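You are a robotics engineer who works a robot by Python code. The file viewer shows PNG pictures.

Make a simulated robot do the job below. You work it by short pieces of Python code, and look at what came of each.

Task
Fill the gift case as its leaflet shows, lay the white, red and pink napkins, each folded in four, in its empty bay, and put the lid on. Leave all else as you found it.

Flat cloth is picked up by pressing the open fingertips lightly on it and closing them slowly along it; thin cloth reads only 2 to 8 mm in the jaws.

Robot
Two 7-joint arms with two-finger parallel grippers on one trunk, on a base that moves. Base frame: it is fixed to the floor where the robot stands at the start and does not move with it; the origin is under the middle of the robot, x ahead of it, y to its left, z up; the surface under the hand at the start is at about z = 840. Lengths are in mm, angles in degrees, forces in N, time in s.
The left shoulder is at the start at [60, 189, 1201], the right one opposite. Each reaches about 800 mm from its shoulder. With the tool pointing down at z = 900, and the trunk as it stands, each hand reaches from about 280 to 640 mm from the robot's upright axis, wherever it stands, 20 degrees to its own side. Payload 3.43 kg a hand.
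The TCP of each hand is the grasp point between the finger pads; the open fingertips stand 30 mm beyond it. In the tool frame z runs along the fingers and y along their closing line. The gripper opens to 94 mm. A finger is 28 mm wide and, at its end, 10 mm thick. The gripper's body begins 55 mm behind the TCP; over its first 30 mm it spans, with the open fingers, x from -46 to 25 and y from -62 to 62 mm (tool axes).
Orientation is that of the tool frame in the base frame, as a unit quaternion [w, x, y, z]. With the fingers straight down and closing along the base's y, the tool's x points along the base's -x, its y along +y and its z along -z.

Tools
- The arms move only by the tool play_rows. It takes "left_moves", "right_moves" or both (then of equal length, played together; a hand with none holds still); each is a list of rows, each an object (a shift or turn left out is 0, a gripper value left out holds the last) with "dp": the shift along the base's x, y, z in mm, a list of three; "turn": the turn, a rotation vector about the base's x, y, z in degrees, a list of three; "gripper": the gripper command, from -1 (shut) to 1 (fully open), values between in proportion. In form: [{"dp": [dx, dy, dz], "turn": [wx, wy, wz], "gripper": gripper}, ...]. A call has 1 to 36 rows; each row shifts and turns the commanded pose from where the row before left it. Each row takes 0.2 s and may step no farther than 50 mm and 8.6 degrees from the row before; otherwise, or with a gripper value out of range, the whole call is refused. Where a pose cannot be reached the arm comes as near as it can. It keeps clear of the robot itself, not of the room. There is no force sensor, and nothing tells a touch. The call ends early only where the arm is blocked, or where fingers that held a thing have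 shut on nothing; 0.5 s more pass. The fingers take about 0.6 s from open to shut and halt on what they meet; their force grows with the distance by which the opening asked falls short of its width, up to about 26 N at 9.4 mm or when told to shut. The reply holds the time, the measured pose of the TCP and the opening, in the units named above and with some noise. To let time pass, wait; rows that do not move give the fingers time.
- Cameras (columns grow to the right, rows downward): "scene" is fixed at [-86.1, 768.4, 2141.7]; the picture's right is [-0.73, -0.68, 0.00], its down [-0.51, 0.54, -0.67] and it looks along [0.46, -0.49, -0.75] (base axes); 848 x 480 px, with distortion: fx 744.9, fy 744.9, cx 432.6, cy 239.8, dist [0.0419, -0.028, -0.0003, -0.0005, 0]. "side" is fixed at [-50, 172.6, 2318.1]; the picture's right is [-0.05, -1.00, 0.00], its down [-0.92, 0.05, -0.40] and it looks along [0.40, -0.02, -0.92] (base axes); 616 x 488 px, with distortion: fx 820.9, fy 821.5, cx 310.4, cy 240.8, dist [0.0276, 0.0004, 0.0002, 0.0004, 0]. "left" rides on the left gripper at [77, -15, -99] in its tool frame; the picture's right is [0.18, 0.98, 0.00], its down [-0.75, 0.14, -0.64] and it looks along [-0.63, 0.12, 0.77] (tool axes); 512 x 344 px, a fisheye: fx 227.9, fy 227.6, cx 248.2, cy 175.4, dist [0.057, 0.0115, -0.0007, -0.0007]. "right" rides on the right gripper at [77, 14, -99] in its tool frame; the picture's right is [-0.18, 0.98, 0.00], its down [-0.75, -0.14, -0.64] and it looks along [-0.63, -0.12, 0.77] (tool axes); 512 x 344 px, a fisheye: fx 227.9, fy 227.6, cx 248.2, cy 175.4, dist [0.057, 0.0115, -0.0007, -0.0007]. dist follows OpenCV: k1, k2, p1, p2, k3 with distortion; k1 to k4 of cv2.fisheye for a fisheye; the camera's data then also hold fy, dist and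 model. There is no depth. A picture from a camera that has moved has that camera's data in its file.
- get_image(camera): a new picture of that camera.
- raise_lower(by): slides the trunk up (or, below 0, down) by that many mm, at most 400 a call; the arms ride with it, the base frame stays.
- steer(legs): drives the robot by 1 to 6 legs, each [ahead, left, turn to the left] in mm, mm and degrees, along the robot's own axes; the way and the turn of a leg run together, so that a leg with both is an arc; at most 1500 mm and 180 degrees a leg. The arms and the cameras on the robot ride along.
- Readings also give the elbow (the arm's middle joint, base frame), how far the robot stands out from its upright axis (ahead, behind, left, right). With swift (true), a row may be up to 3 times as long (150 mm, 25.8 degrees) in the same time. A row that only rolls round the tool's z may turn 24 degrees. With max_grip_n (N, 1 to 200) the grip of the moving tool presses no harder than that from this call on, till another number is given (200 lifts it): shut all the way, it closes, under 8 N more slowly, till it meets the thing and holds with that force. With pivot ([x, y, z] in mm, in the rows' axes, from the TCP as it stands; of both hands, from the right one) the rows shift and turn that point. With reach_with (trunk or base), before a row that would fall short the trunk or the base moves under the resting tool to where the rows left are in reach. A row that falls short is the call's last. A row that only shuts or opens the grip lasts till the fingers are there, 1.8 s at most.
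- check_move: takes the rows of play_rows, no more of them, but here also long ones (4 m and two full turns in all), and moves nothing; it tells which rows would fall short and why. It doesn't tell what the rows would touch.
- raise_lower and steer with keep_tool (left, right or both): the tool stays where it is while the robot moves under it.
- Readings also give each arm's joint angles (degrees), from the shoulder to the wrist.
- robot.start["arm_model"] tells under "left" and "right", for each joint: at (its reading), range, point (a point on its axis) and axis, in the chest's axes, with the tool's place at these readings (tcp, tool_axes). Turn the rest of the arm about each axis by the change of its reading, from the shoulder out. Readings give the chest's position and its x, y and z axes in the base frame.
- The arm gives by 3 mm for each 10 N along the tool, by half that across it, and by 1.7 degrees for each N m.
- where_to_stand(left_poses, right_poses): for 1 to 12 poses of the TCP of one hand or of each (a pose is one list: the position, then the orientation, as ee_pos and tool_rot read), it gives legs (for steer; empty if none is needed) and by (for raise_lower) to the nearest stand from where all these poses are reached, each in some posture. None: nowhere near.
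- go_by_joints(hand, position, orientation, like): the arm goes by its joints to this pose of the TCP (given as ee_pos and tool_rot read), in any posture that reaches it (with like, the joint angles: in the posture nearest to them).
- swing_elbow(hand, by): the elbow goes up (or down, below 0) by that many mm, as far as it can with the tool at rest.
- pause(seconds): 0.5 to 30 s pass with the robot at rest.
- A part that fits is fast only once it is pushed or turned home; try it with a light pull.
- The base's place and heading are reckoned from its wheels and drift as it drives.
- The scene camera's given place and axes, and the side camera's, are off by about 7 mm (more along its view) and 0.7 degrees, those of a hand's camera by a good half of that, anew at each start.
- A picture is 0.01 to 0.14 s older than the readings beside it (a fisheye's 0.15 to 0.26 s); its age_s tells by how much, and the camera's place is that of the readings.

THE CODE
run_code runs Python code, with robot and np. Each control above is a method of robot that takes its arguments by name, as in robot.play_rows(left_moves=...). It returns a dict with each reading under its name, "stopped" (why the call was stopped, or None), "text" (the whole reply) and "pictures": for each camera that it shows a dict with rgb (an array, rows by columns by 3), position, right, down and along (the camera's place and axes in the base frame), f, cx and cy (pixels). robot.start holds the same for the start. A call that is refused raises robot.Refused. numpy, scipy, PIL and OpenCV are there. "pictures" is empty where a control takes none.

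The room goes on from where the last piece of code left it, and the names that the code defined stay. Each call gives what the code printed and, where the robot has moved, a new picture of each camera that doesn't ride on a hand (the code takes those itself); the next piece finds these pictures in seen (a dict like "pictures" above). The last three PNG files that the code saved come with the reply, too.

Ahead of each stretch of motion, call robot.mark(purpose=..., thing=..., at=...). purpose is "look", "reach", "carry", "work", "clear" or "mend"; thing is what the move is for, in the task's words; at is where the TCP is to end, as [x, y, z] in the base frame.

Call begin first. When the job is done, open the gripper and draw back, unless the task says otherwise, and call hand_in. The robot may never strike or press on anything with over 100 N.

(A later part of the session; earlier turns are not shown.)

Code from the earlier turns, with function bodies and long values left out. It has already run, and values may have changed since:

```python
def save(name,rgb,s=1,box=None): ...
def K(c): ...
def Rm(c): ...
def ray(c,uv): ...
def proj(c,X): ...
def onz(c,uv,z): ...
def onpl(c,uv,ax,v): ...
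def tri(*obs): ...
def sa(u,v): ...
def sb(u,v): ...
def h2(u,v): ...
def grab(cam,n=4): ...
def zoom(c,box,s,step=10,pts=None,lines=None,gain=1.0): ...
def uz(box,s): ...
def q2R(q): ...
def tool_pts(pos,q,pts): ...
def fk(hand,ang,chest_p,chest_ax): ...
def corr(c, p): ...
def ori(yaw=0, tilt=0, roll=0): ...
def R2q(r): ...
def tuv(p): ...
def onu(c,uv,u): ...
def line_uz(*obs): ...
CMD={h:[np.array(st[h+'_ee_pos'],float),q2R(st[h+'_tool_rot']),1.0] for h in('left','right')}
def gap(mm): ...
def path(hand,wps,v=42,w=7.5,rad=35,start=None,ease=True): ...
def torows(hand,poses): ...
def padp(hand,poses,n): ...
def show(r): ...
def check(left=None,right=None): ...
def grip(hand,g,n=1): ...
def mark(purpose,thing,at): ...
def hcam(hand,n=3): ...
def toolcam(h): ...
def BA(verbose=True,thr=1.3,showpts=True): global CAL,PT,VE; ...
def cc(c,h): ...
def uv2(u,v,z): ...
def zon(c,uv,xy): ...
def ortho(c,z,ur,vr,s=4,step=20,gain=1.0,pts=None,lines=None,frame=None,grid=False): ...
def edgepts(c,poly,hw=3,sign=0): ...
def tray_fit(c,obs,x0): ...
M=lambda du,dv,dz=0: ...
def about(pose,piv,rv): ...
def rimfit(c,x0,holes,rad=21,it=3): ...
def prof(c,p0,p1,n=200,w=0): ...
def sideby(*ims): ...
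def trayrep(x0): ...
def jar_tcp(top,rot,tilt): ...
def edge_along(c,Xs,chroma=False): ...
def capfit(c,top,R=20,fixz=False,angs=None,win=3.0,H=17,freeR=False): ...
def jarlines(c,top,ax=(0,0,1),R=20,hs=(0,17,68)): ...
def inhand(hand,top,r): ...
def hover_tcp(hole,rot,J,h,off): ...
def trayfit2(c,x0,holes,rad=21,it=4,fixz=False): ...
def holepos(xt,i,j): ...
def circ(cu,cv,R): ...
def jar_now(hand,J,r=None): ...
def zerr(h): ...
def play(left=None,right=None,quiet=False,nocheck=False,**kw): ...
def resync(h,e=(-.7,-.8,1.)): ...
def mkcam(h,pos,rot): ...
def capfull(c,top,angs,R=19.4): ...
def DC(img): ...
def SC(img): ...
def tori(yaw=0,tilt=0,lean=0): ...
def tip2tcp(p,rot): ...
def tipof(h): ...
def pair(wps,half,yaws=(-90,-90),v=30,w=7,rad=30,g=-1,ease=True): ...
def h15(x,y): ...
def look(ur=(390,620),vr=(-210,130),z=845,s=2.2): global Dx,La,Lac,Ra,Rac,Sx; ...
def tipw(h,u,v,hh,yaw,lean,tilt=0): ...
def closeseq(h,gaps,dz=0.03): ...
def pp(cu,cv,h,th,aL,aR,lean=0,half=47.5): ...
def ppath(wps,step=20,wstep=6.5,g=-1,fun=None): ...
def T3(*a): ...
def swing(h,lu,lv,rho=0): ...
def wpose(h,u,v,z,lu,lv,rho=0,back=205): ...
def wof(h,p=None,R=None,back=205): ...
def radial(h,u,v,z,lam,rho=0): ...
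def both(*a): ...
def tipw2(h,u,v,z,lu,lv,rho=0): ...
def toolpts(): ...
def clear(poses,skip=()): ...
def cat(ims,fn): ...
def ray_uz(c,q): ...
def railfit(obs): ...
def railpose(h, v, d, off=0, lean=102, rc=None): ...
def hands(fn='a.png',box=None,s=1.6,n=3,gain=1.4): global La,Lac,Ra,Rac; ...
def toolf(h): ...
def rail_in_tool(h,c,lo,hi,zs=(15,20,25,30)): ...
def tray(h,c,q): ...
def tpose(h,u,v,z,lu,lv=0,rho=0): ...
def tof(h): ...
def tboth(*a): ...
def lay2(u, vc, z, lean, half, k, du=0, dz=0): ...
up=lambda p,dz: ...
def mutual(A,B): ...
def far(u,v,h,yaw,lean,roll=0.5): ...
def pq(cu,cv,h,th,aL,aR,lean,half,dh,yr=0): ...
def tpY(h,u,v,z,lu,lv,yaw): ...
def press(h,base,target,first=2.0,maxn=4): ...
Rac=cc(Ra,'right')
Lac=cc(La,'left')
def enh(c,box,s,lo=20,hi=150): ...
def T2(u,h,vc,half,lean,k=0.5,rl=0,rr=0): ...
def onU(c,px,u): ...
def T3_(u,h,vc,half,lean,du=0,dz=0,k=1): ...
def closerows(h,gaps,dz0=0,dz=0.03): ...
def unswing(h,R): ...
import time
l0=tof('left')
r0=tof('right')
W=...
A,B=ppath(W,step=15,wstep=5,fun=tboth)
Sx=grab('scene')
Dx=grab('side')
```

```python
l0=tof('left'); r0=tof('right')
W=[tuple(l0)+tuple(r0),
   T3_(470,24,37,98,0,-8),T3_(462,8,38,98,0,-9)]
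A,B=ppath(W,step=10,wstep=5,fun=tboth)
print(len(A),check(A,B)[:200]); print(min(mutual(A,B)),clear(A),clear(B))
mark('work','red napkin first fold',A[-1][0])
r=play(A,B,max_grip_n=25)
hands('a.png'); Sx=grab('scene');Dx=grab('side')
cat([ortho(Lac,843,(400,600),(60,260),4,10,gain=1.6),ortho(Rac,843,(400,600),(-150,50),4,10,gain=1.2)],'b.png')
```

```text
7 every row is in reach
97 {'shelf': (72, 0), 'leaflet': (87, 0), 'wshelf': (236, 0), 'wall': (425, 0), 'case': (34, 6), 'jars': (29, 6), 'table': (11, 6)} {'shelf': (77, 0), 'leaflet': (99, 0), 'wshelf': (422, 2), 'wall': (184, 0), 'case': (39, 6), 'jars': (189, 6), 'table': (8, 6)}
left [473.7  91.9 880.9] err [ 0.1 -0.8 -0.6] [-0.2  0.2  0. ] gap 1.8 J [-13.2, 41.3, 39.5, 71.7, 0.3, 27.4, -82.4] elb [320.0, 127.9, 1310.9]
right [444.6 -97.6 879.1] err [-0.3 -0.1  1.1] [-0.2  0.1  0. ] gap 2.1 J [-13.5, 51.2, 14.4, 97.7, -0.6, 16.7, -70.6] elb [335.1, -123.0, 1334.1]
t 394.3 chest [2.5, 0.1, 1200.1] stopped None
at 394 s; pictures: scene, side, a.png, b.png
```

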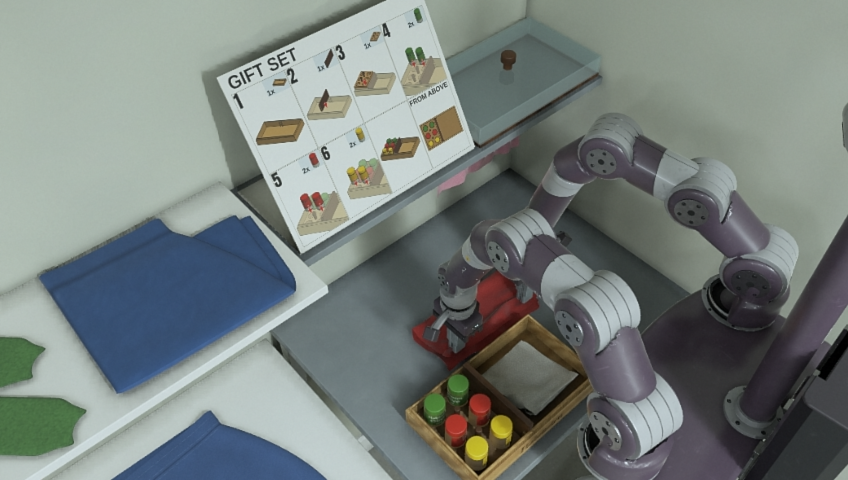

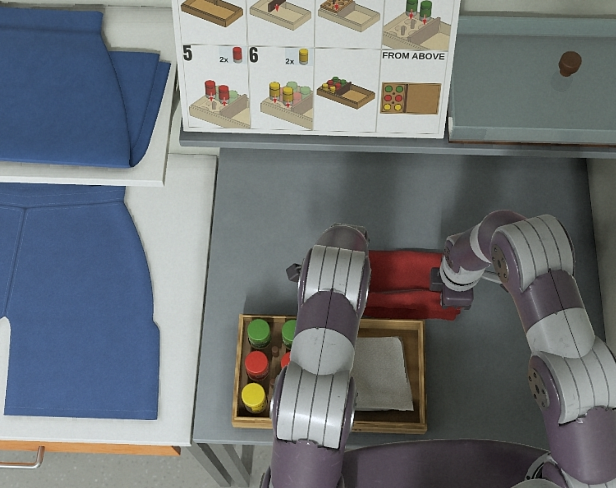

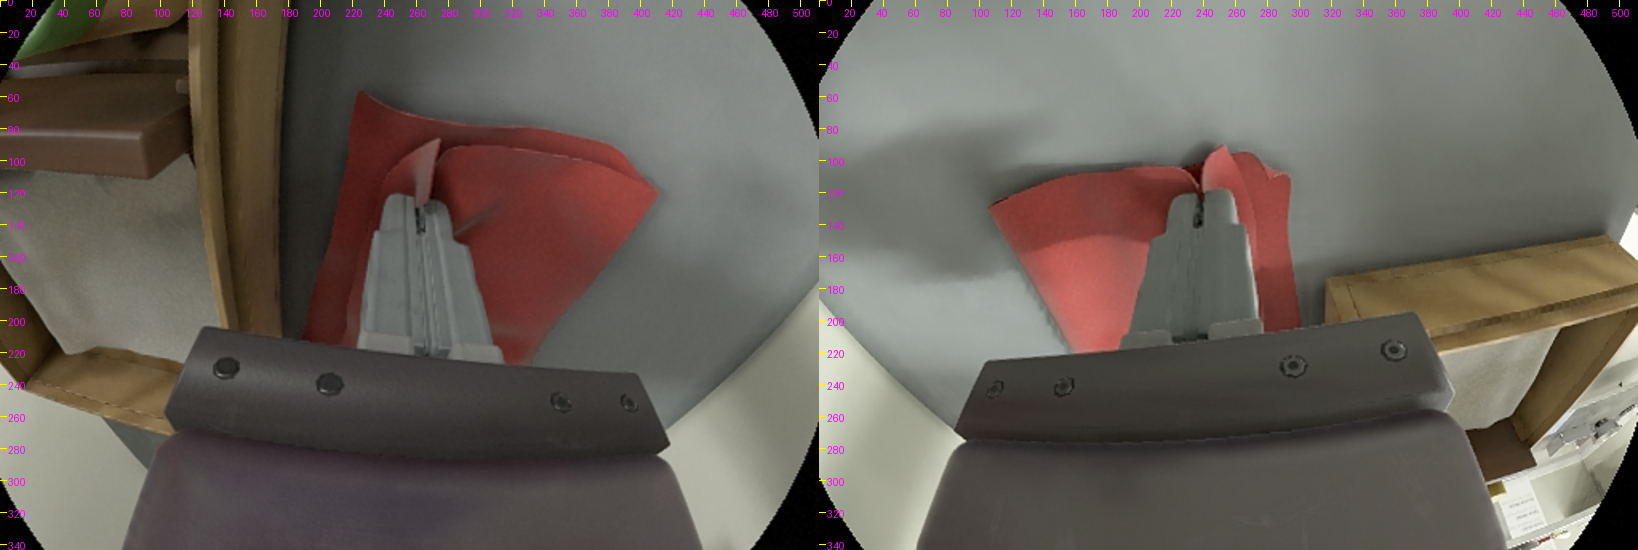

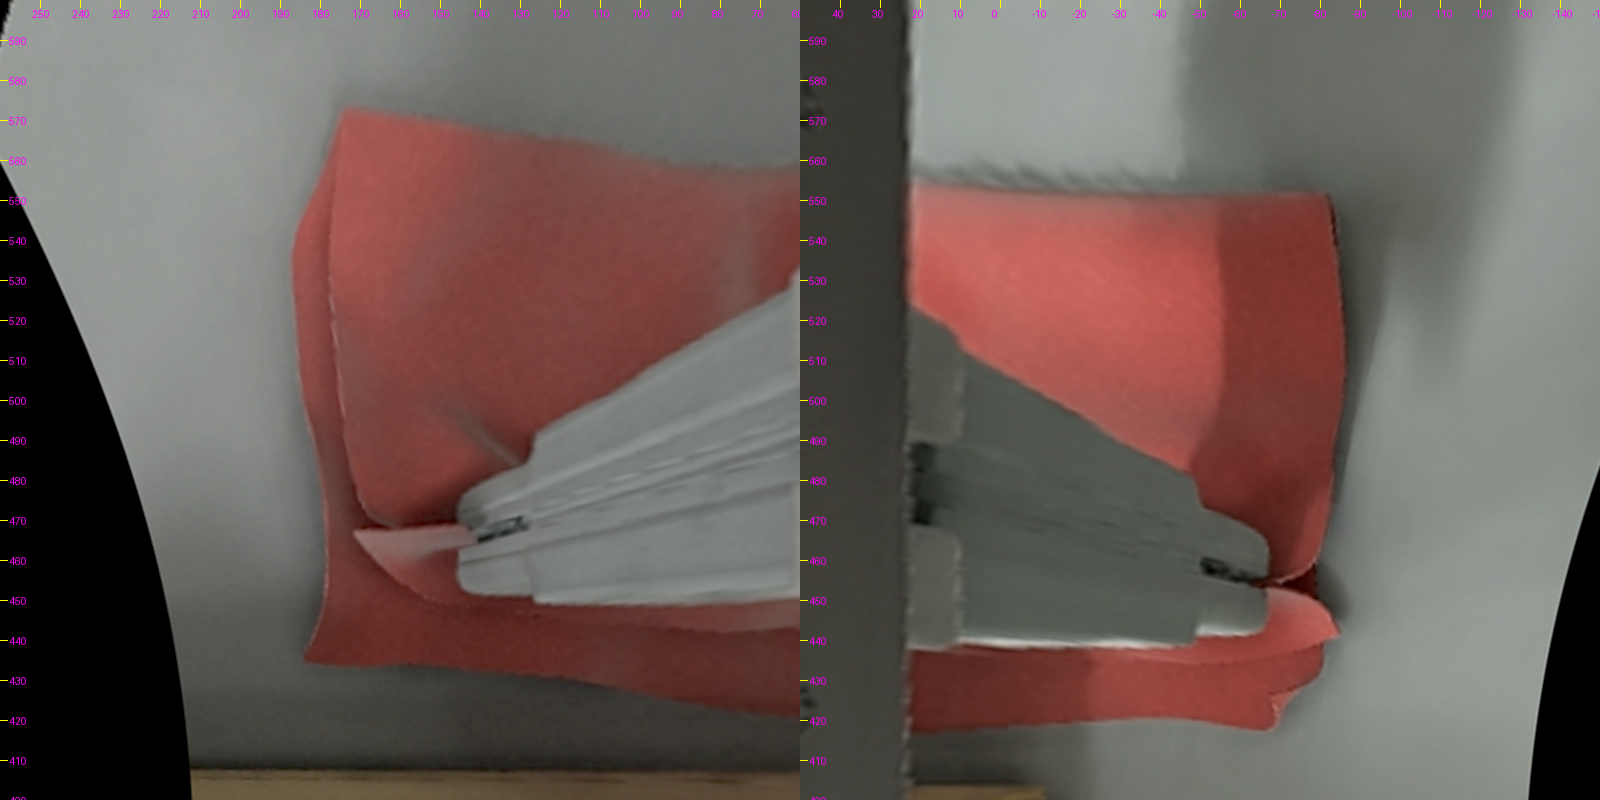

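```python
l0=tof('left'); r0=tof('right')
def midposes(uf,un,v,h,aL,aR,hL=None):
    return (uf,v,843.5+(h if hL is None else hL),aL,0,-90)+(un,v+2,840+h,aR,0,-90)
for uf,un,aL,aR in ((540,436,0,0),(540,436,-2,2),(540,436,-2,5),(540,440,-2,8),(540,440,-4,4),(540,440,-2,12)):
    e=midposes(uf,un,49,0,aL,aR)
    W=[tuple(l0)+tuple(r0),(470,140,885,0,0,-10, 445,-56,885,0,0,-10),(540,120,895,aL,0,-65, 425,-25,900,aR,0,-65),midposes(uf+4,un-4,49,40,aL,aR),e]
    A,B=ppath(W,step=26,wstep=7.5,g=gap(36),fun=tboth)
    print(uf,un,aL,aR,len(A),check(A,B)[:230]); print(mutual(A,B)[-8:],clear(B)['case'],clear(A)['shelf'])
```

```text
540 436 0 0 17 left hand would fall short: row 14, 16, 17 (row 14: the arm would meet the other arm; short by 8.0 mm and 2.0 degrees; another posture of the arm reaches the last pose; with reach_with the robot looks for a place from which the ro
[81, 70, 43, 30, 17, 15, 11, 9] (4, 11) (58, 8)
540 436 -2 2 17 every row is in reach
[88, 78, 52, 39, 27, 24, 20, 18] (4, 11) (58, 9)
540 436 -2 5 17 left hand would fall short: row 15 (row 15: the arm would meet the other arm; short by 7.0 mm and 1.0 degrees; another posture of the arm reaches the last pose; with reach_with the robot looks for a place from which the rows are i
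[94, 84, 59, 47, 32, 29, 25, 23] (3, 11) (58, 9)
540 440 -2 8 17 left hand would fall short: row 16 (row 16: the arm would meet the other arm; short by 16.0 mm and 0.0 degrees; another posture of the arm reaches the last pose; with reach_with the robot looks for a place from which the rows are 
[99, 89, 65, 51, 33, 30, 25, 23] (2, 11) (58, 9)
540 440 -4 4 17 left hand would fall short: row 15 (row 15: the arm would meet the other arm; short by 9.0 mm and 1.0 degrees; another posture of the arm reaches the last pose; with reach_with the robot looks for a place from which the rows are i
[96, 86, 61, 46, 30, 27, 22, 20] (3, 11) (58, 10)
540 440 -2 12 17 every row is in reach
[106, 96, 73, 56, 39, 36, 32, 30] (1, 11) (58, 9)
at 394 s; pictures: scene, side
```

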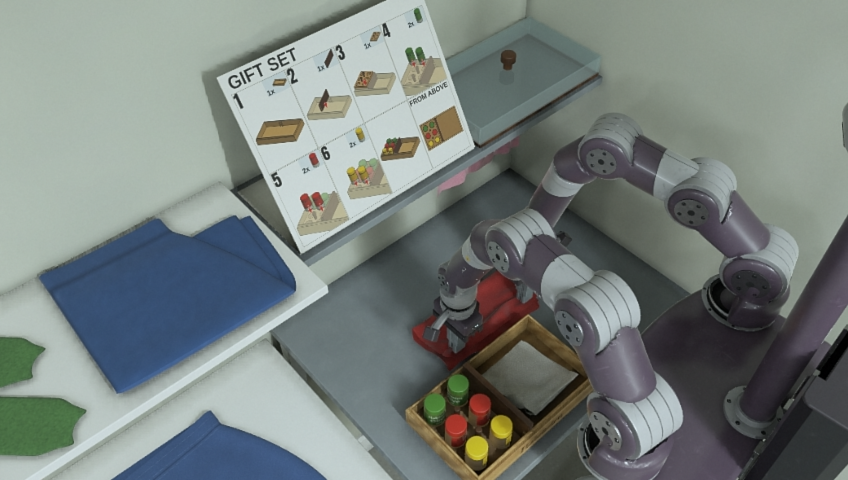

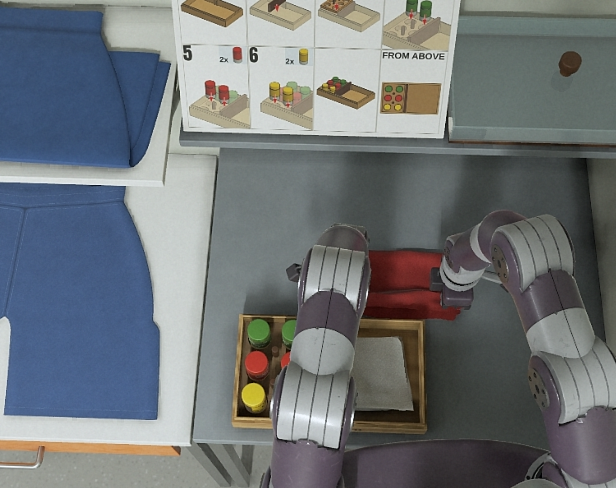

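```python
W=[tuple(l0)+tuple(r0),(468,138,885,0,0,-6, 452,-56,885,0,0,-6),(515,140,898,0,0,-45, 450,-20,900,0,0,-52),(544,135,898,-1,0,-72, 444,51,888,0,0,-90)]
A,B=ppath(W,step=26,wstep=7.5,g=gap(36),fun=tboth)
pl,Rl,_=CMD['left']; pr,Rr,_=CMD['right']
A=[(pl+M(-2,0,0.5),Rl,gap(26)),(pl+M(-4,0,1),Rl,gap(26)),(pl+M(-5,0,2),Rl,gap(26))]+[(a[0],a[1],gap(26 if i<3 else 36)) for i,a in enumerate(A)]
B=[(pr+M(-2,0,0.5),Rr,gap(26)),(pr+M(-4,0,1),Rr,gap(26)),(pr+M(-5,0,2),Rr,gap(26))]+[(a[0],a[1],gap(26 if i<3 else 36)) for i,a in enumerate(B)]
print(len(A),check(A,B)[:230]); print(mutual(A,B),clear(A),clear(B))
```

```text
19 every row is in reach
[97, 97, 97, 97, 98, 99, 99, 97, 88, 78, 70, 62, 55, 47, 39, 31, 23, 18, 17] {'shelf': (55, 10), 'leaflet': (70, 10), 'wshelf': (224, 10), 'wall': (402, 16), 'case': (29, 2), 'jars': (28, 0), 'table': (12, 0)} {'shelf': (73, 9), 'leaflet': (85, 11), 'wshelf': (313, 18), 'wall': (187, 5), 'case': (20, 12), 'jars': (91, 18), 'table': (8, 0)}
at 394 s; pictures: scene, side
```

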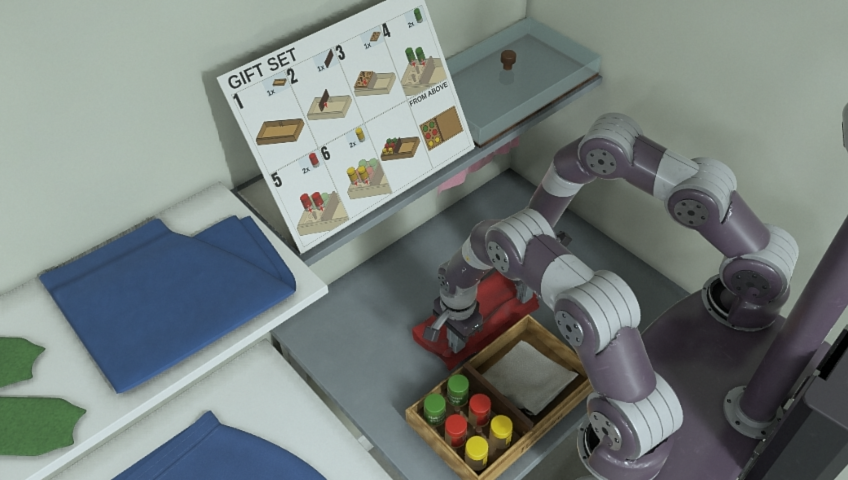

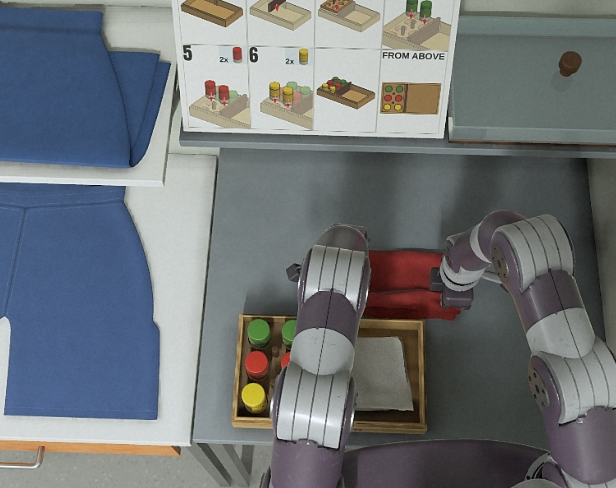

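```python
W=[tuple(l0)+tuple(r0),(468,138,885,0,0,-6, 452,-56,885,0,0,-6),(515,150,898,0,0,-40, 452,-20,900,0,0,-52),(545,165,898,-1,0,-65, 445,51,888,0,0,-90)]
A,B=ppath(W,step=26,wstep=7.5,g=gap(36),fun=tboth)
A=[(pl+M(-2,0,0.5),Rl,gap(26)),(pl+M(-4,0,1),Rl,gap(26)),(pl+M(-5,0,2),Rl,gap(26))]+[(a[0]+M(-4,0,0)*max(0,1-i/4),a[1],gap(26 if i<3 else 36)) for i,a in enumerate(A)]
B=[(pr+M(-2,0,0.5),Rr,gap(26)),(pr+M(-4,0,1),Rr,gap(26)),(pr+M(-5,0,2),Rr,gap(26))]+[(a[0]+M(-4,0,0)*max(0,1-i/4),a[1],gap(26 if i<3 else 36)) for i,a in enumerate(B)]
print(min(mutual(A,B)))
mark('reach','red napkin mid-line',B[-1][0])
r=play(A,B,max_grip_n=25)
hands('a.png'); Sx=grab('scene');Dx=grab('side')
cat([ortho(Rac,843,(400,600),(-100,200),3,10,gain=1.3),ortho(Lac,843,(400,600),(-20,200),3,10,gain=1.6)],'b.png')
```

```text
33
left [558.6 113.4 927.6] err [ 0.2 -0.5 -0.4] [-0.   0.1  0.1] gap 35.8 J [-8.6, 51.9, 25.9, 56.5, 0.1, 46.6, -151.7] elb [343.9, 146.0, 1298.0]
right [447.7   9.8 918.2] err [-0.1  0.1  0.2] [-0.1 -0.3 -0.2] gap 36.2 J [-27.4, 49.9, 11.3, 91.4, -0.7, 27.1, 33.4] elb [305.9, -60.9, 1348.9]
t 398.7 chest [2.7, 0.5, 1200.1] stopped None
at 399 s; pictures: scene, side, a.png, b.png
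```

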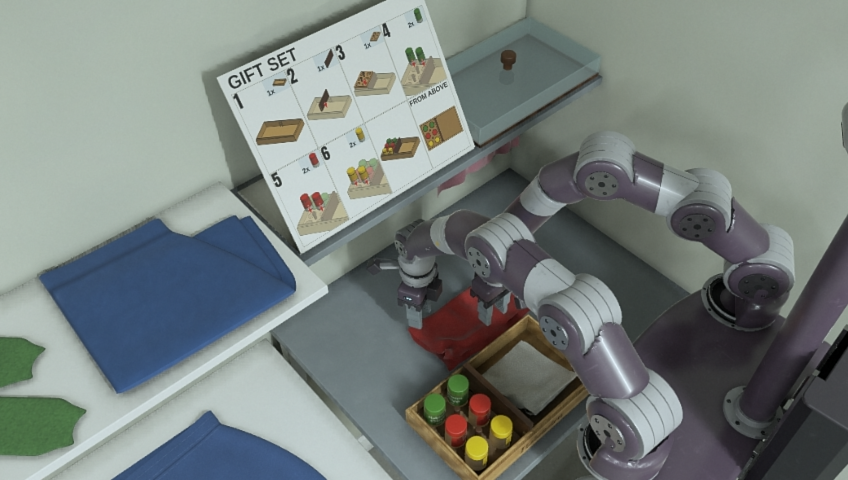

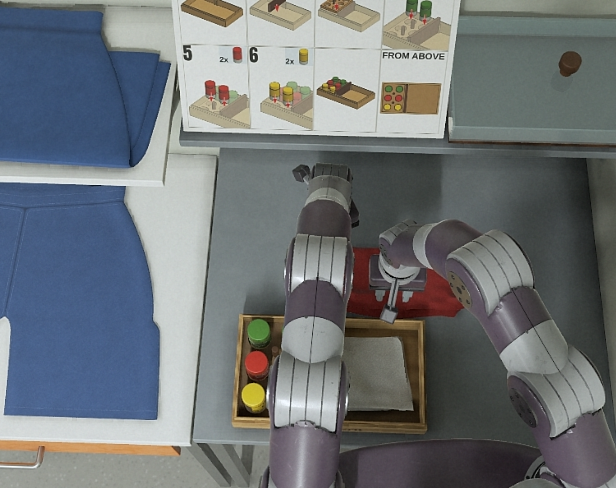

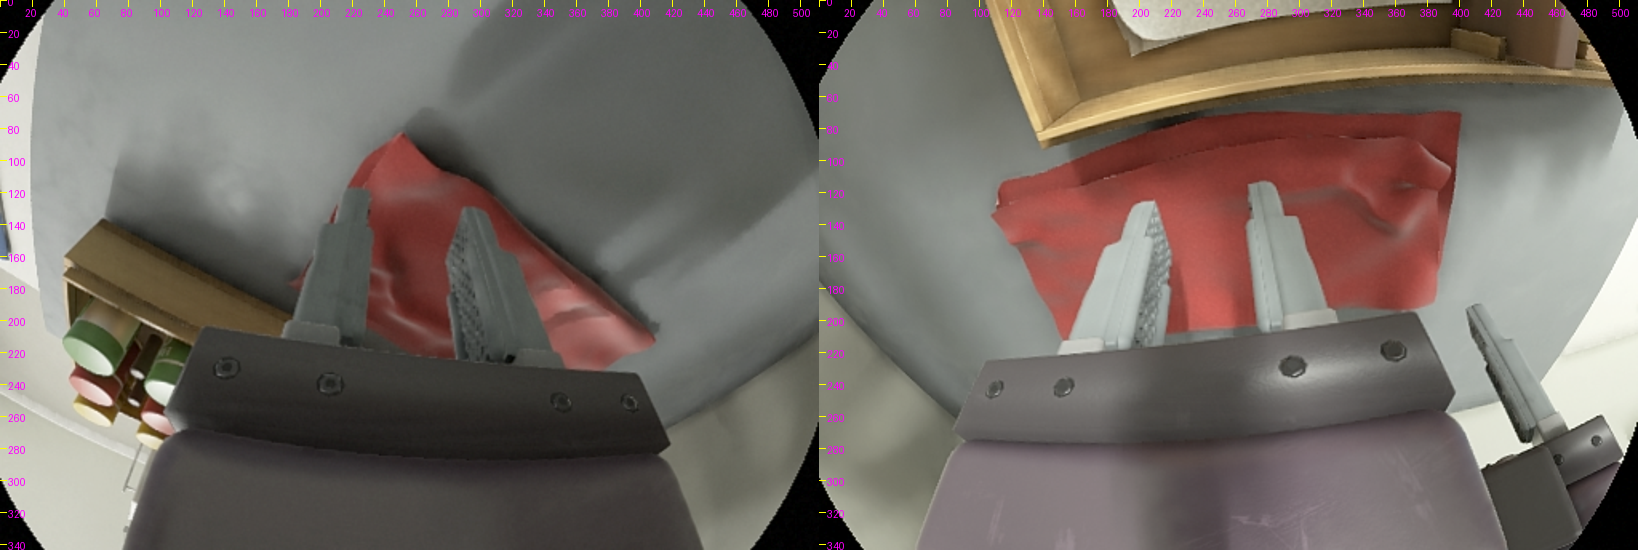

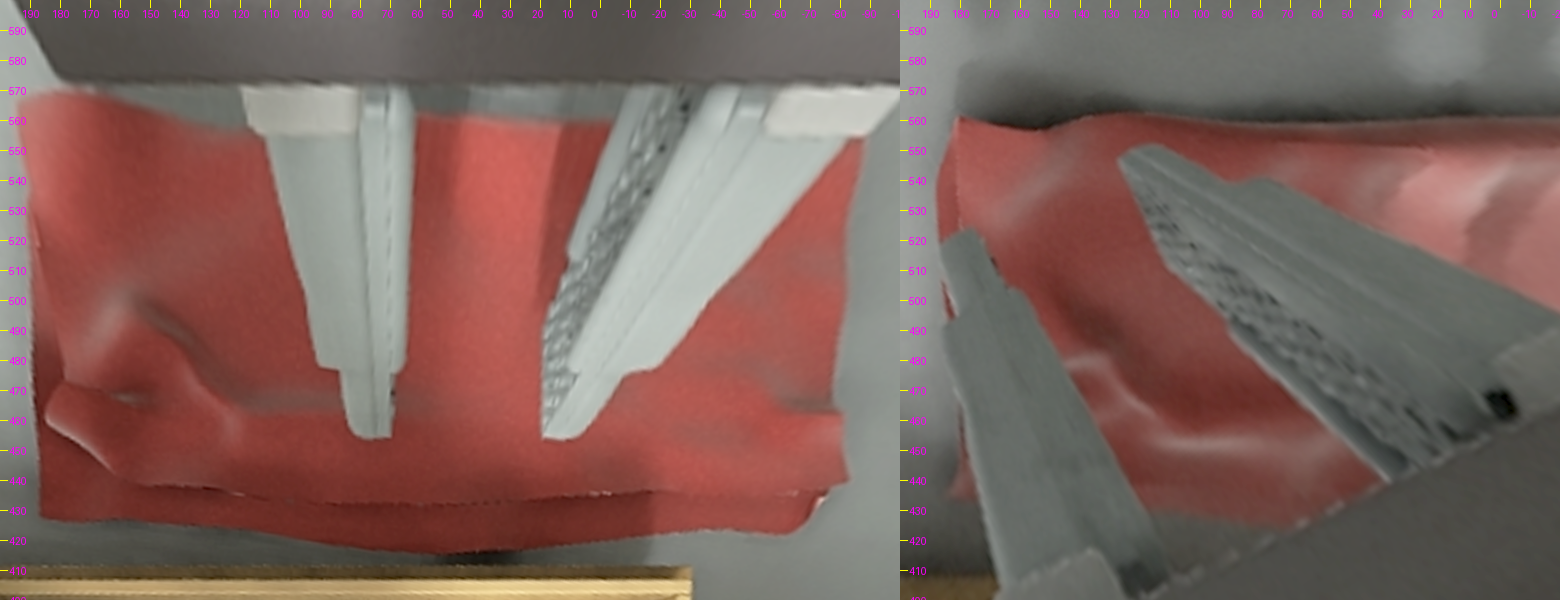

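```python
Ra=grab('right',8); Rac=cc(Ra,'right'); La=grab('left',8); Lac=cc(La,'left'); Sx=grab('scene',8)
cat([enh(Rac,(330,60,420,150),8,20,170),enh(SC(Sx),(425,330,475,375),16,20,130)],'b.png')
cat([enh(Lac,(170,120,260,210),8,20,150),enh(Rac,(95,95,155,165),10,20,190)],'a.png')
```

```text
at 399 s; pictures: b.png, a.png
```

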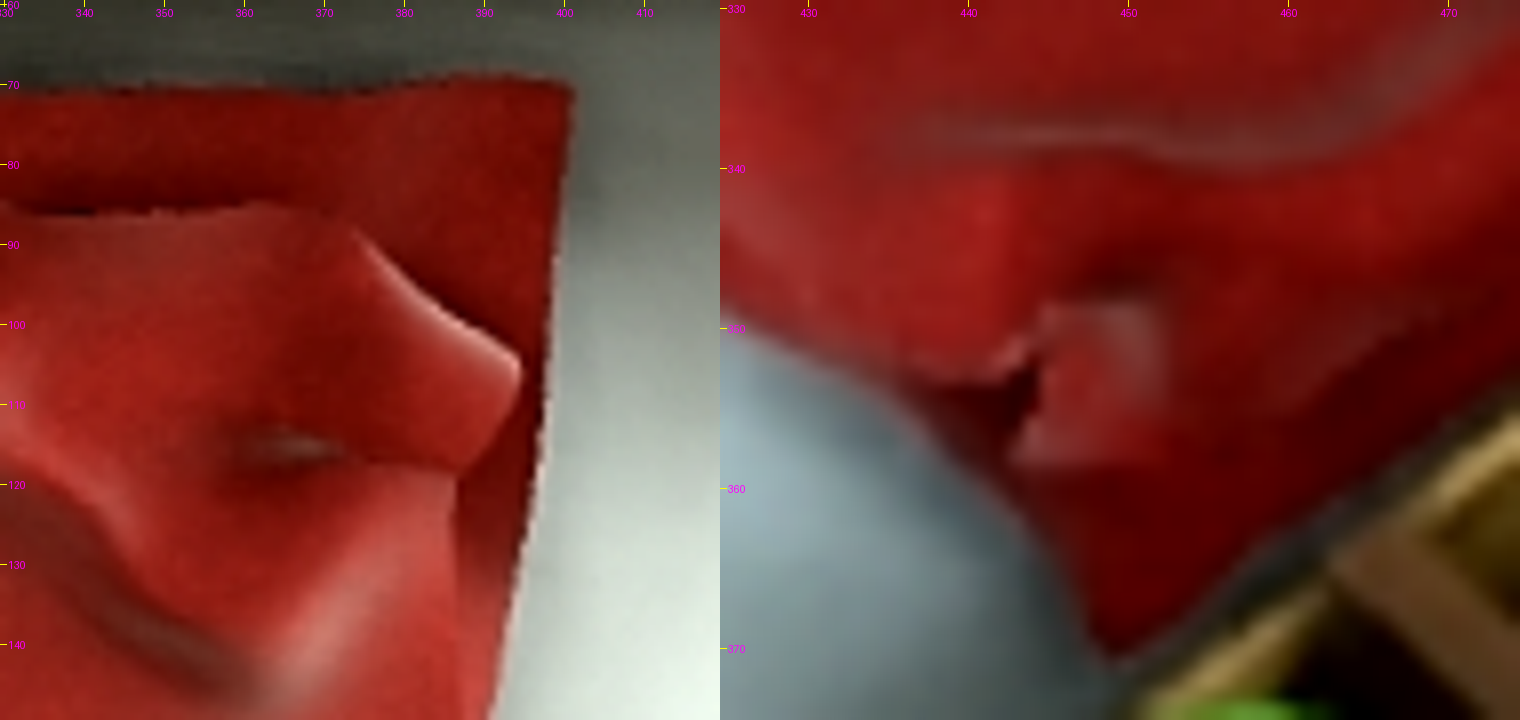

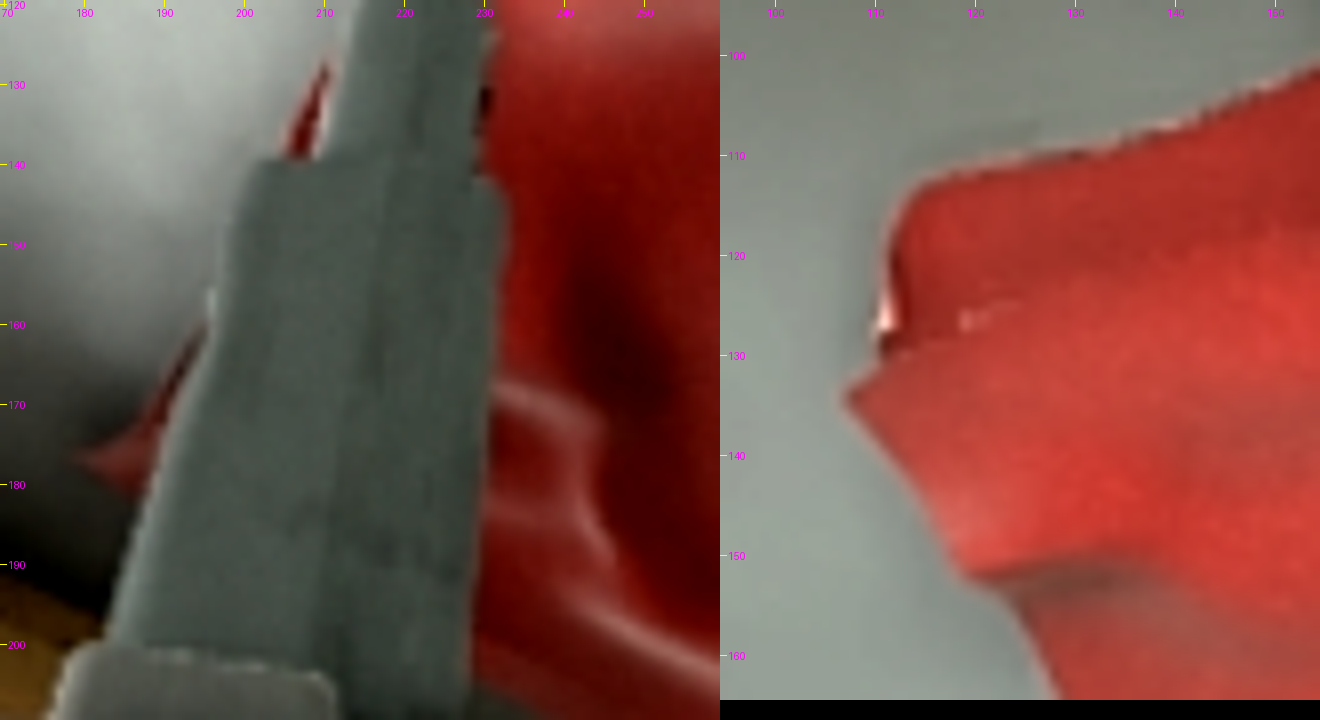

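```python
p1,R1=tpose('right',447,52,838.0,0,0,-90)
B=path('right',[(p1,R1,gap(36))],v=12)
print(len(B),check(None,B),clear(B),mutual([CMD['left']],B))
mark('reach','red napkin mid-line',p1)
r=play(None,B,max_grip_n=25)
hands('a.png')
cat([zoom(Rac,(170,60,320,180),6,10,gain=1.2)],'b.png')
```

```text
6 every row is in reach {'shelf': (89, 0), 'leaflet': (102, 0), 'wshelf': (314, 0), 'wall': (330, 0), 'case': (24, 0), 'jars': (72, 5), 'table': (0, 5)} [35, 40, 46, 45, 45, 45]
left [558.2 113.3 927.7] err [-0.2 -0.6 -0.3] [-0.   0.1  0.1] gap 35.8 J [-8.6, 52.0, 25.9, 56.5, 0.1, 46.6, -151.6] elb [343.9, 146.0, 1298.0]
right [449.5  10.7 870.2] err [-0.4  0.2  2.2] [-0.  -0.3 -0.1] gap 36.0 J [-27.3, 57.0, 12.7, 86.5, -0.6, 23.4, 33.2] elb [321.0, -53.9, 1310.0]
t 400.3 chest [2.2, 0.5, 1200.2] stopped None
at 400 s; pictures: scene, side, a.png, b.png
```

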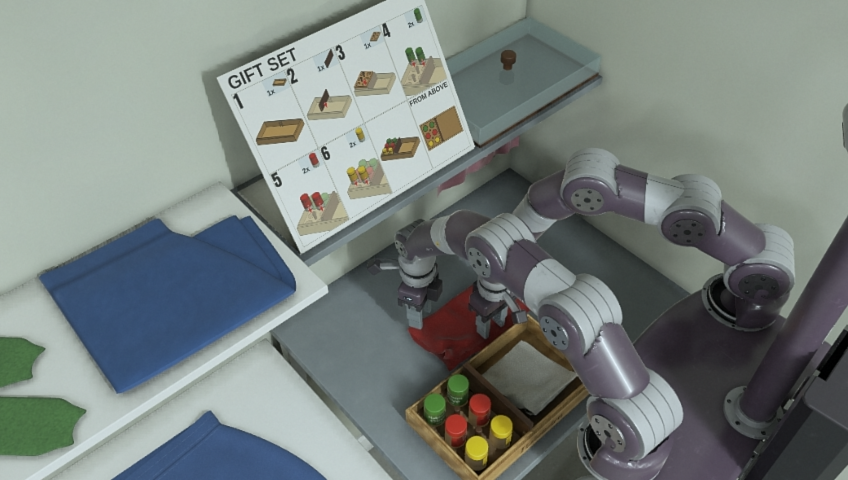

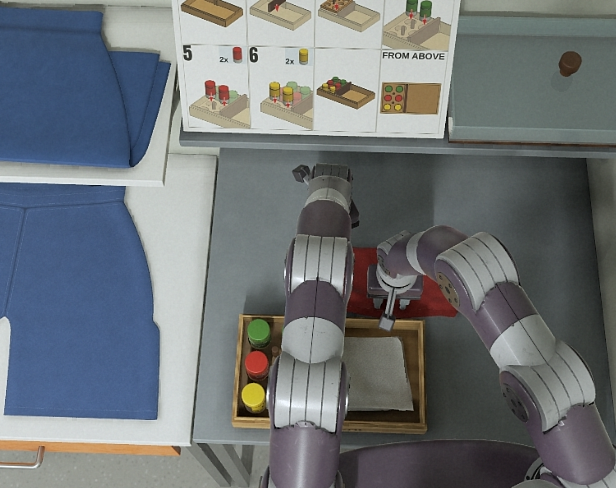

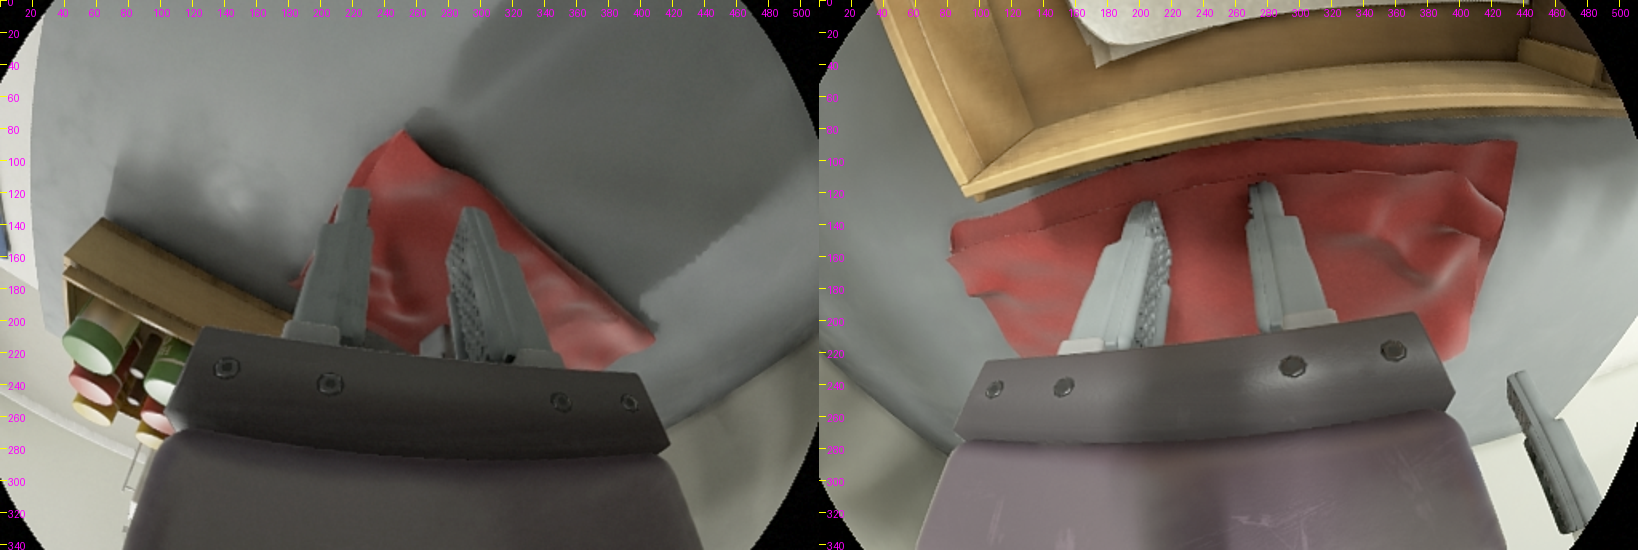

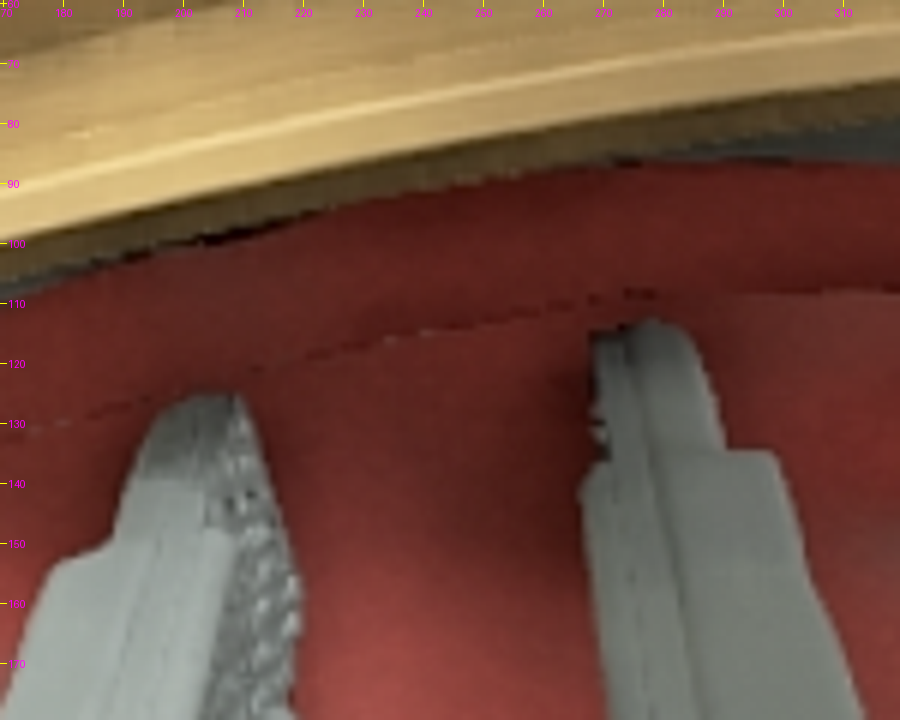

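```python
r=play(None,closerows('right',[32,28,24,20,16],-0.4),max_grip_n=25)
hands('a.png')
cat([enh(Rac,(170,60,320,180),6,15,150)],'b.png')
```

```text
left [558.2 113.6 927.7] err [-0.2 -0.3 -0.3] [-0.   0.1  0.1] gap 35.8 J [-8.6, 51.9, 25.9, 56.5, 0.1, 46.6, -151.6] elb [343.9, 146.0, 1298.0]
right [450.2  10.7 870. ] err [0.3 0.2 2.5] [ 0.1 -0.   0. ] gap 14.1 J [-27.1, 57.1, 12.6, 86.3, 0.1, 23.9, 32.3] elb [321.9, -54.9, 1309.0]
t 402.3 chest [2.4, 0.7, 1200.3] stopped None
at 402 s; pictures: scene, side, a.png, b.png
```

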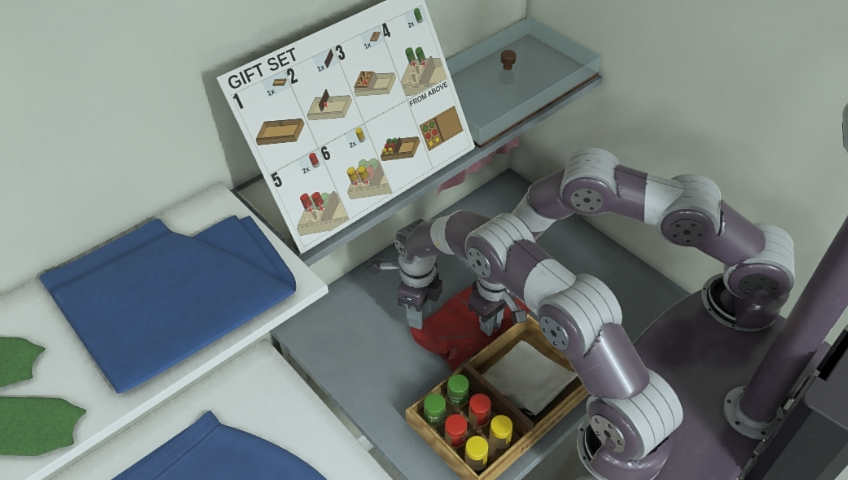

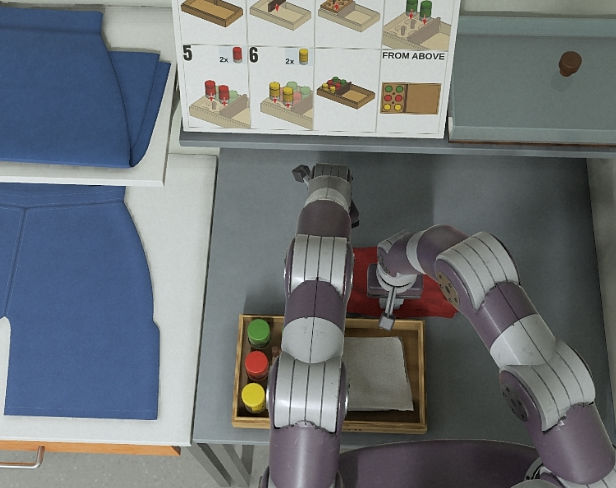

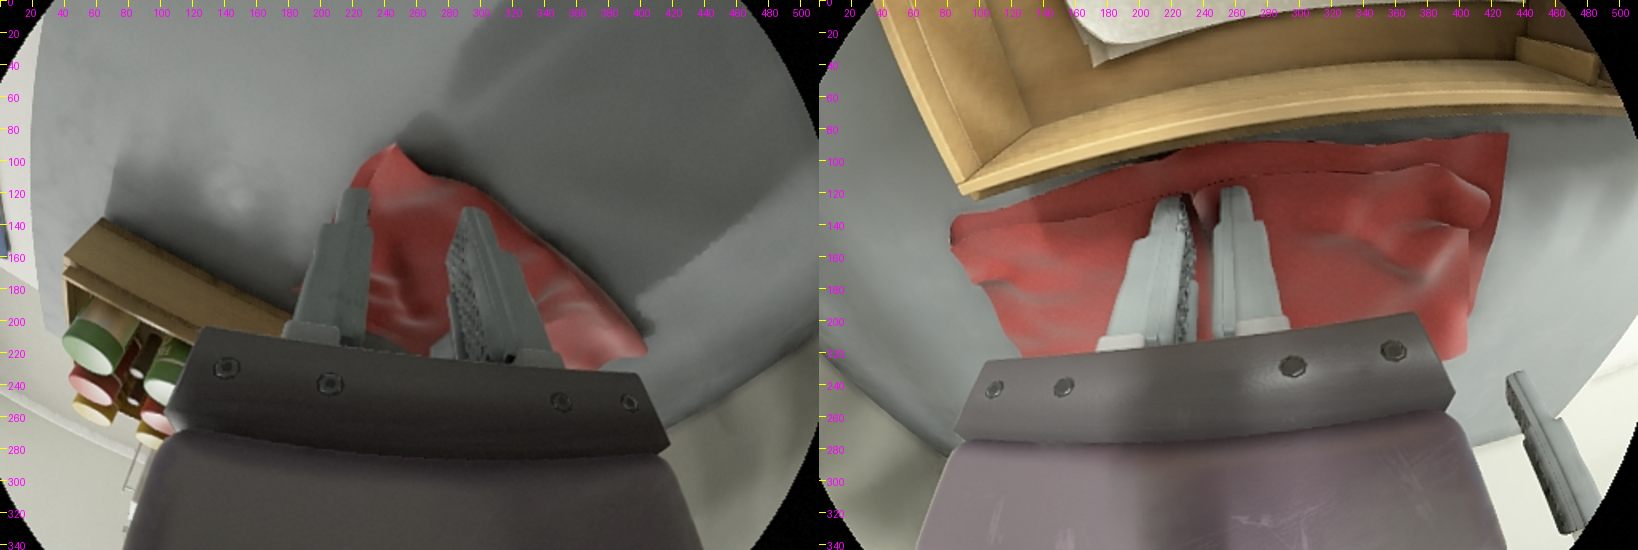

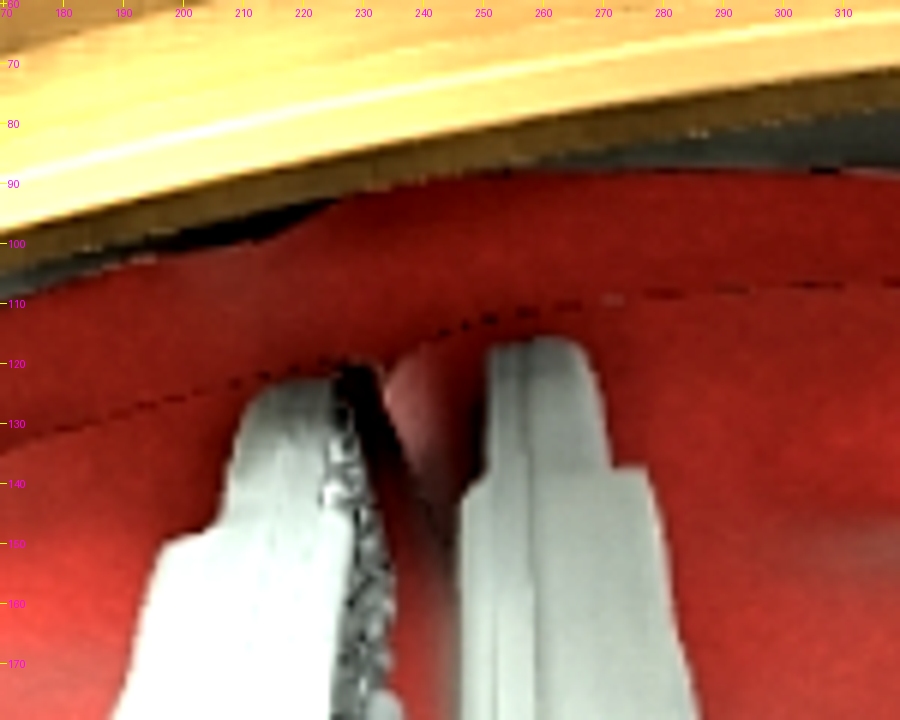

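```python
p,R,_=CMD['right']
B=[(p+M(0,0,0.8),R,gap(24)),(p+M(0,0,0.85),R,gap(35)),(p+M(0,0,0.9),R,gap(35)),(p+M(0,0,0.95),R,gap(35))]
p1,R1=tpose('right',443,51,848,3,0,-90); p2,R2=tpose('right',434.5,50,847,7,0,-90)
B+=[(p+M(0,0,7),R,gap(35)),(p1,R1,gap(35)),(p2,R2,gap(35))]
print(check(None,B),clear(B))
mark('mend','red napkin mid-line',p2)
r=play(None,B,max_grip_n=25)
hands('a.png')
cat([enh(Rac,(170,60,320,180),6,15,170),ortho(Rac,842,(400,480),(0,100),8,10,gain=1.4)],'b.png')
```

```text
every row is in reach {'shelf': (121, 4), 'leaflet': (134, 4), 'wshelf': (326, 4), 'wall': (329, 6), 'case': (10, 6), 'jars': (68, 6), 'table': (0, 0)}
left [558.8 113.4 927.4] err [ 0.4 -0.5 -0.6] [-0.   0.1  0.1] gap 35.8 J [-8.6, 52.0, 25.9, 56.4, 0.1, 46.7, -151.6] elb [343.9, 146.0, 1298.0]
right [434.2  10.2 877.1] err [0.6 0.2 0.3] [-0.1  0.   0.1] gap 34.9 J [-30.2, 50.4, 18.1, 93.2, -18.9, 13.2, 53.6] elb [303.9, -47.0, 1328.1]
t 404.6 chest [3.1, 0.5, 1200.3] stopped None
at 405 s; pictures: scene, side, a.png, b.png
```

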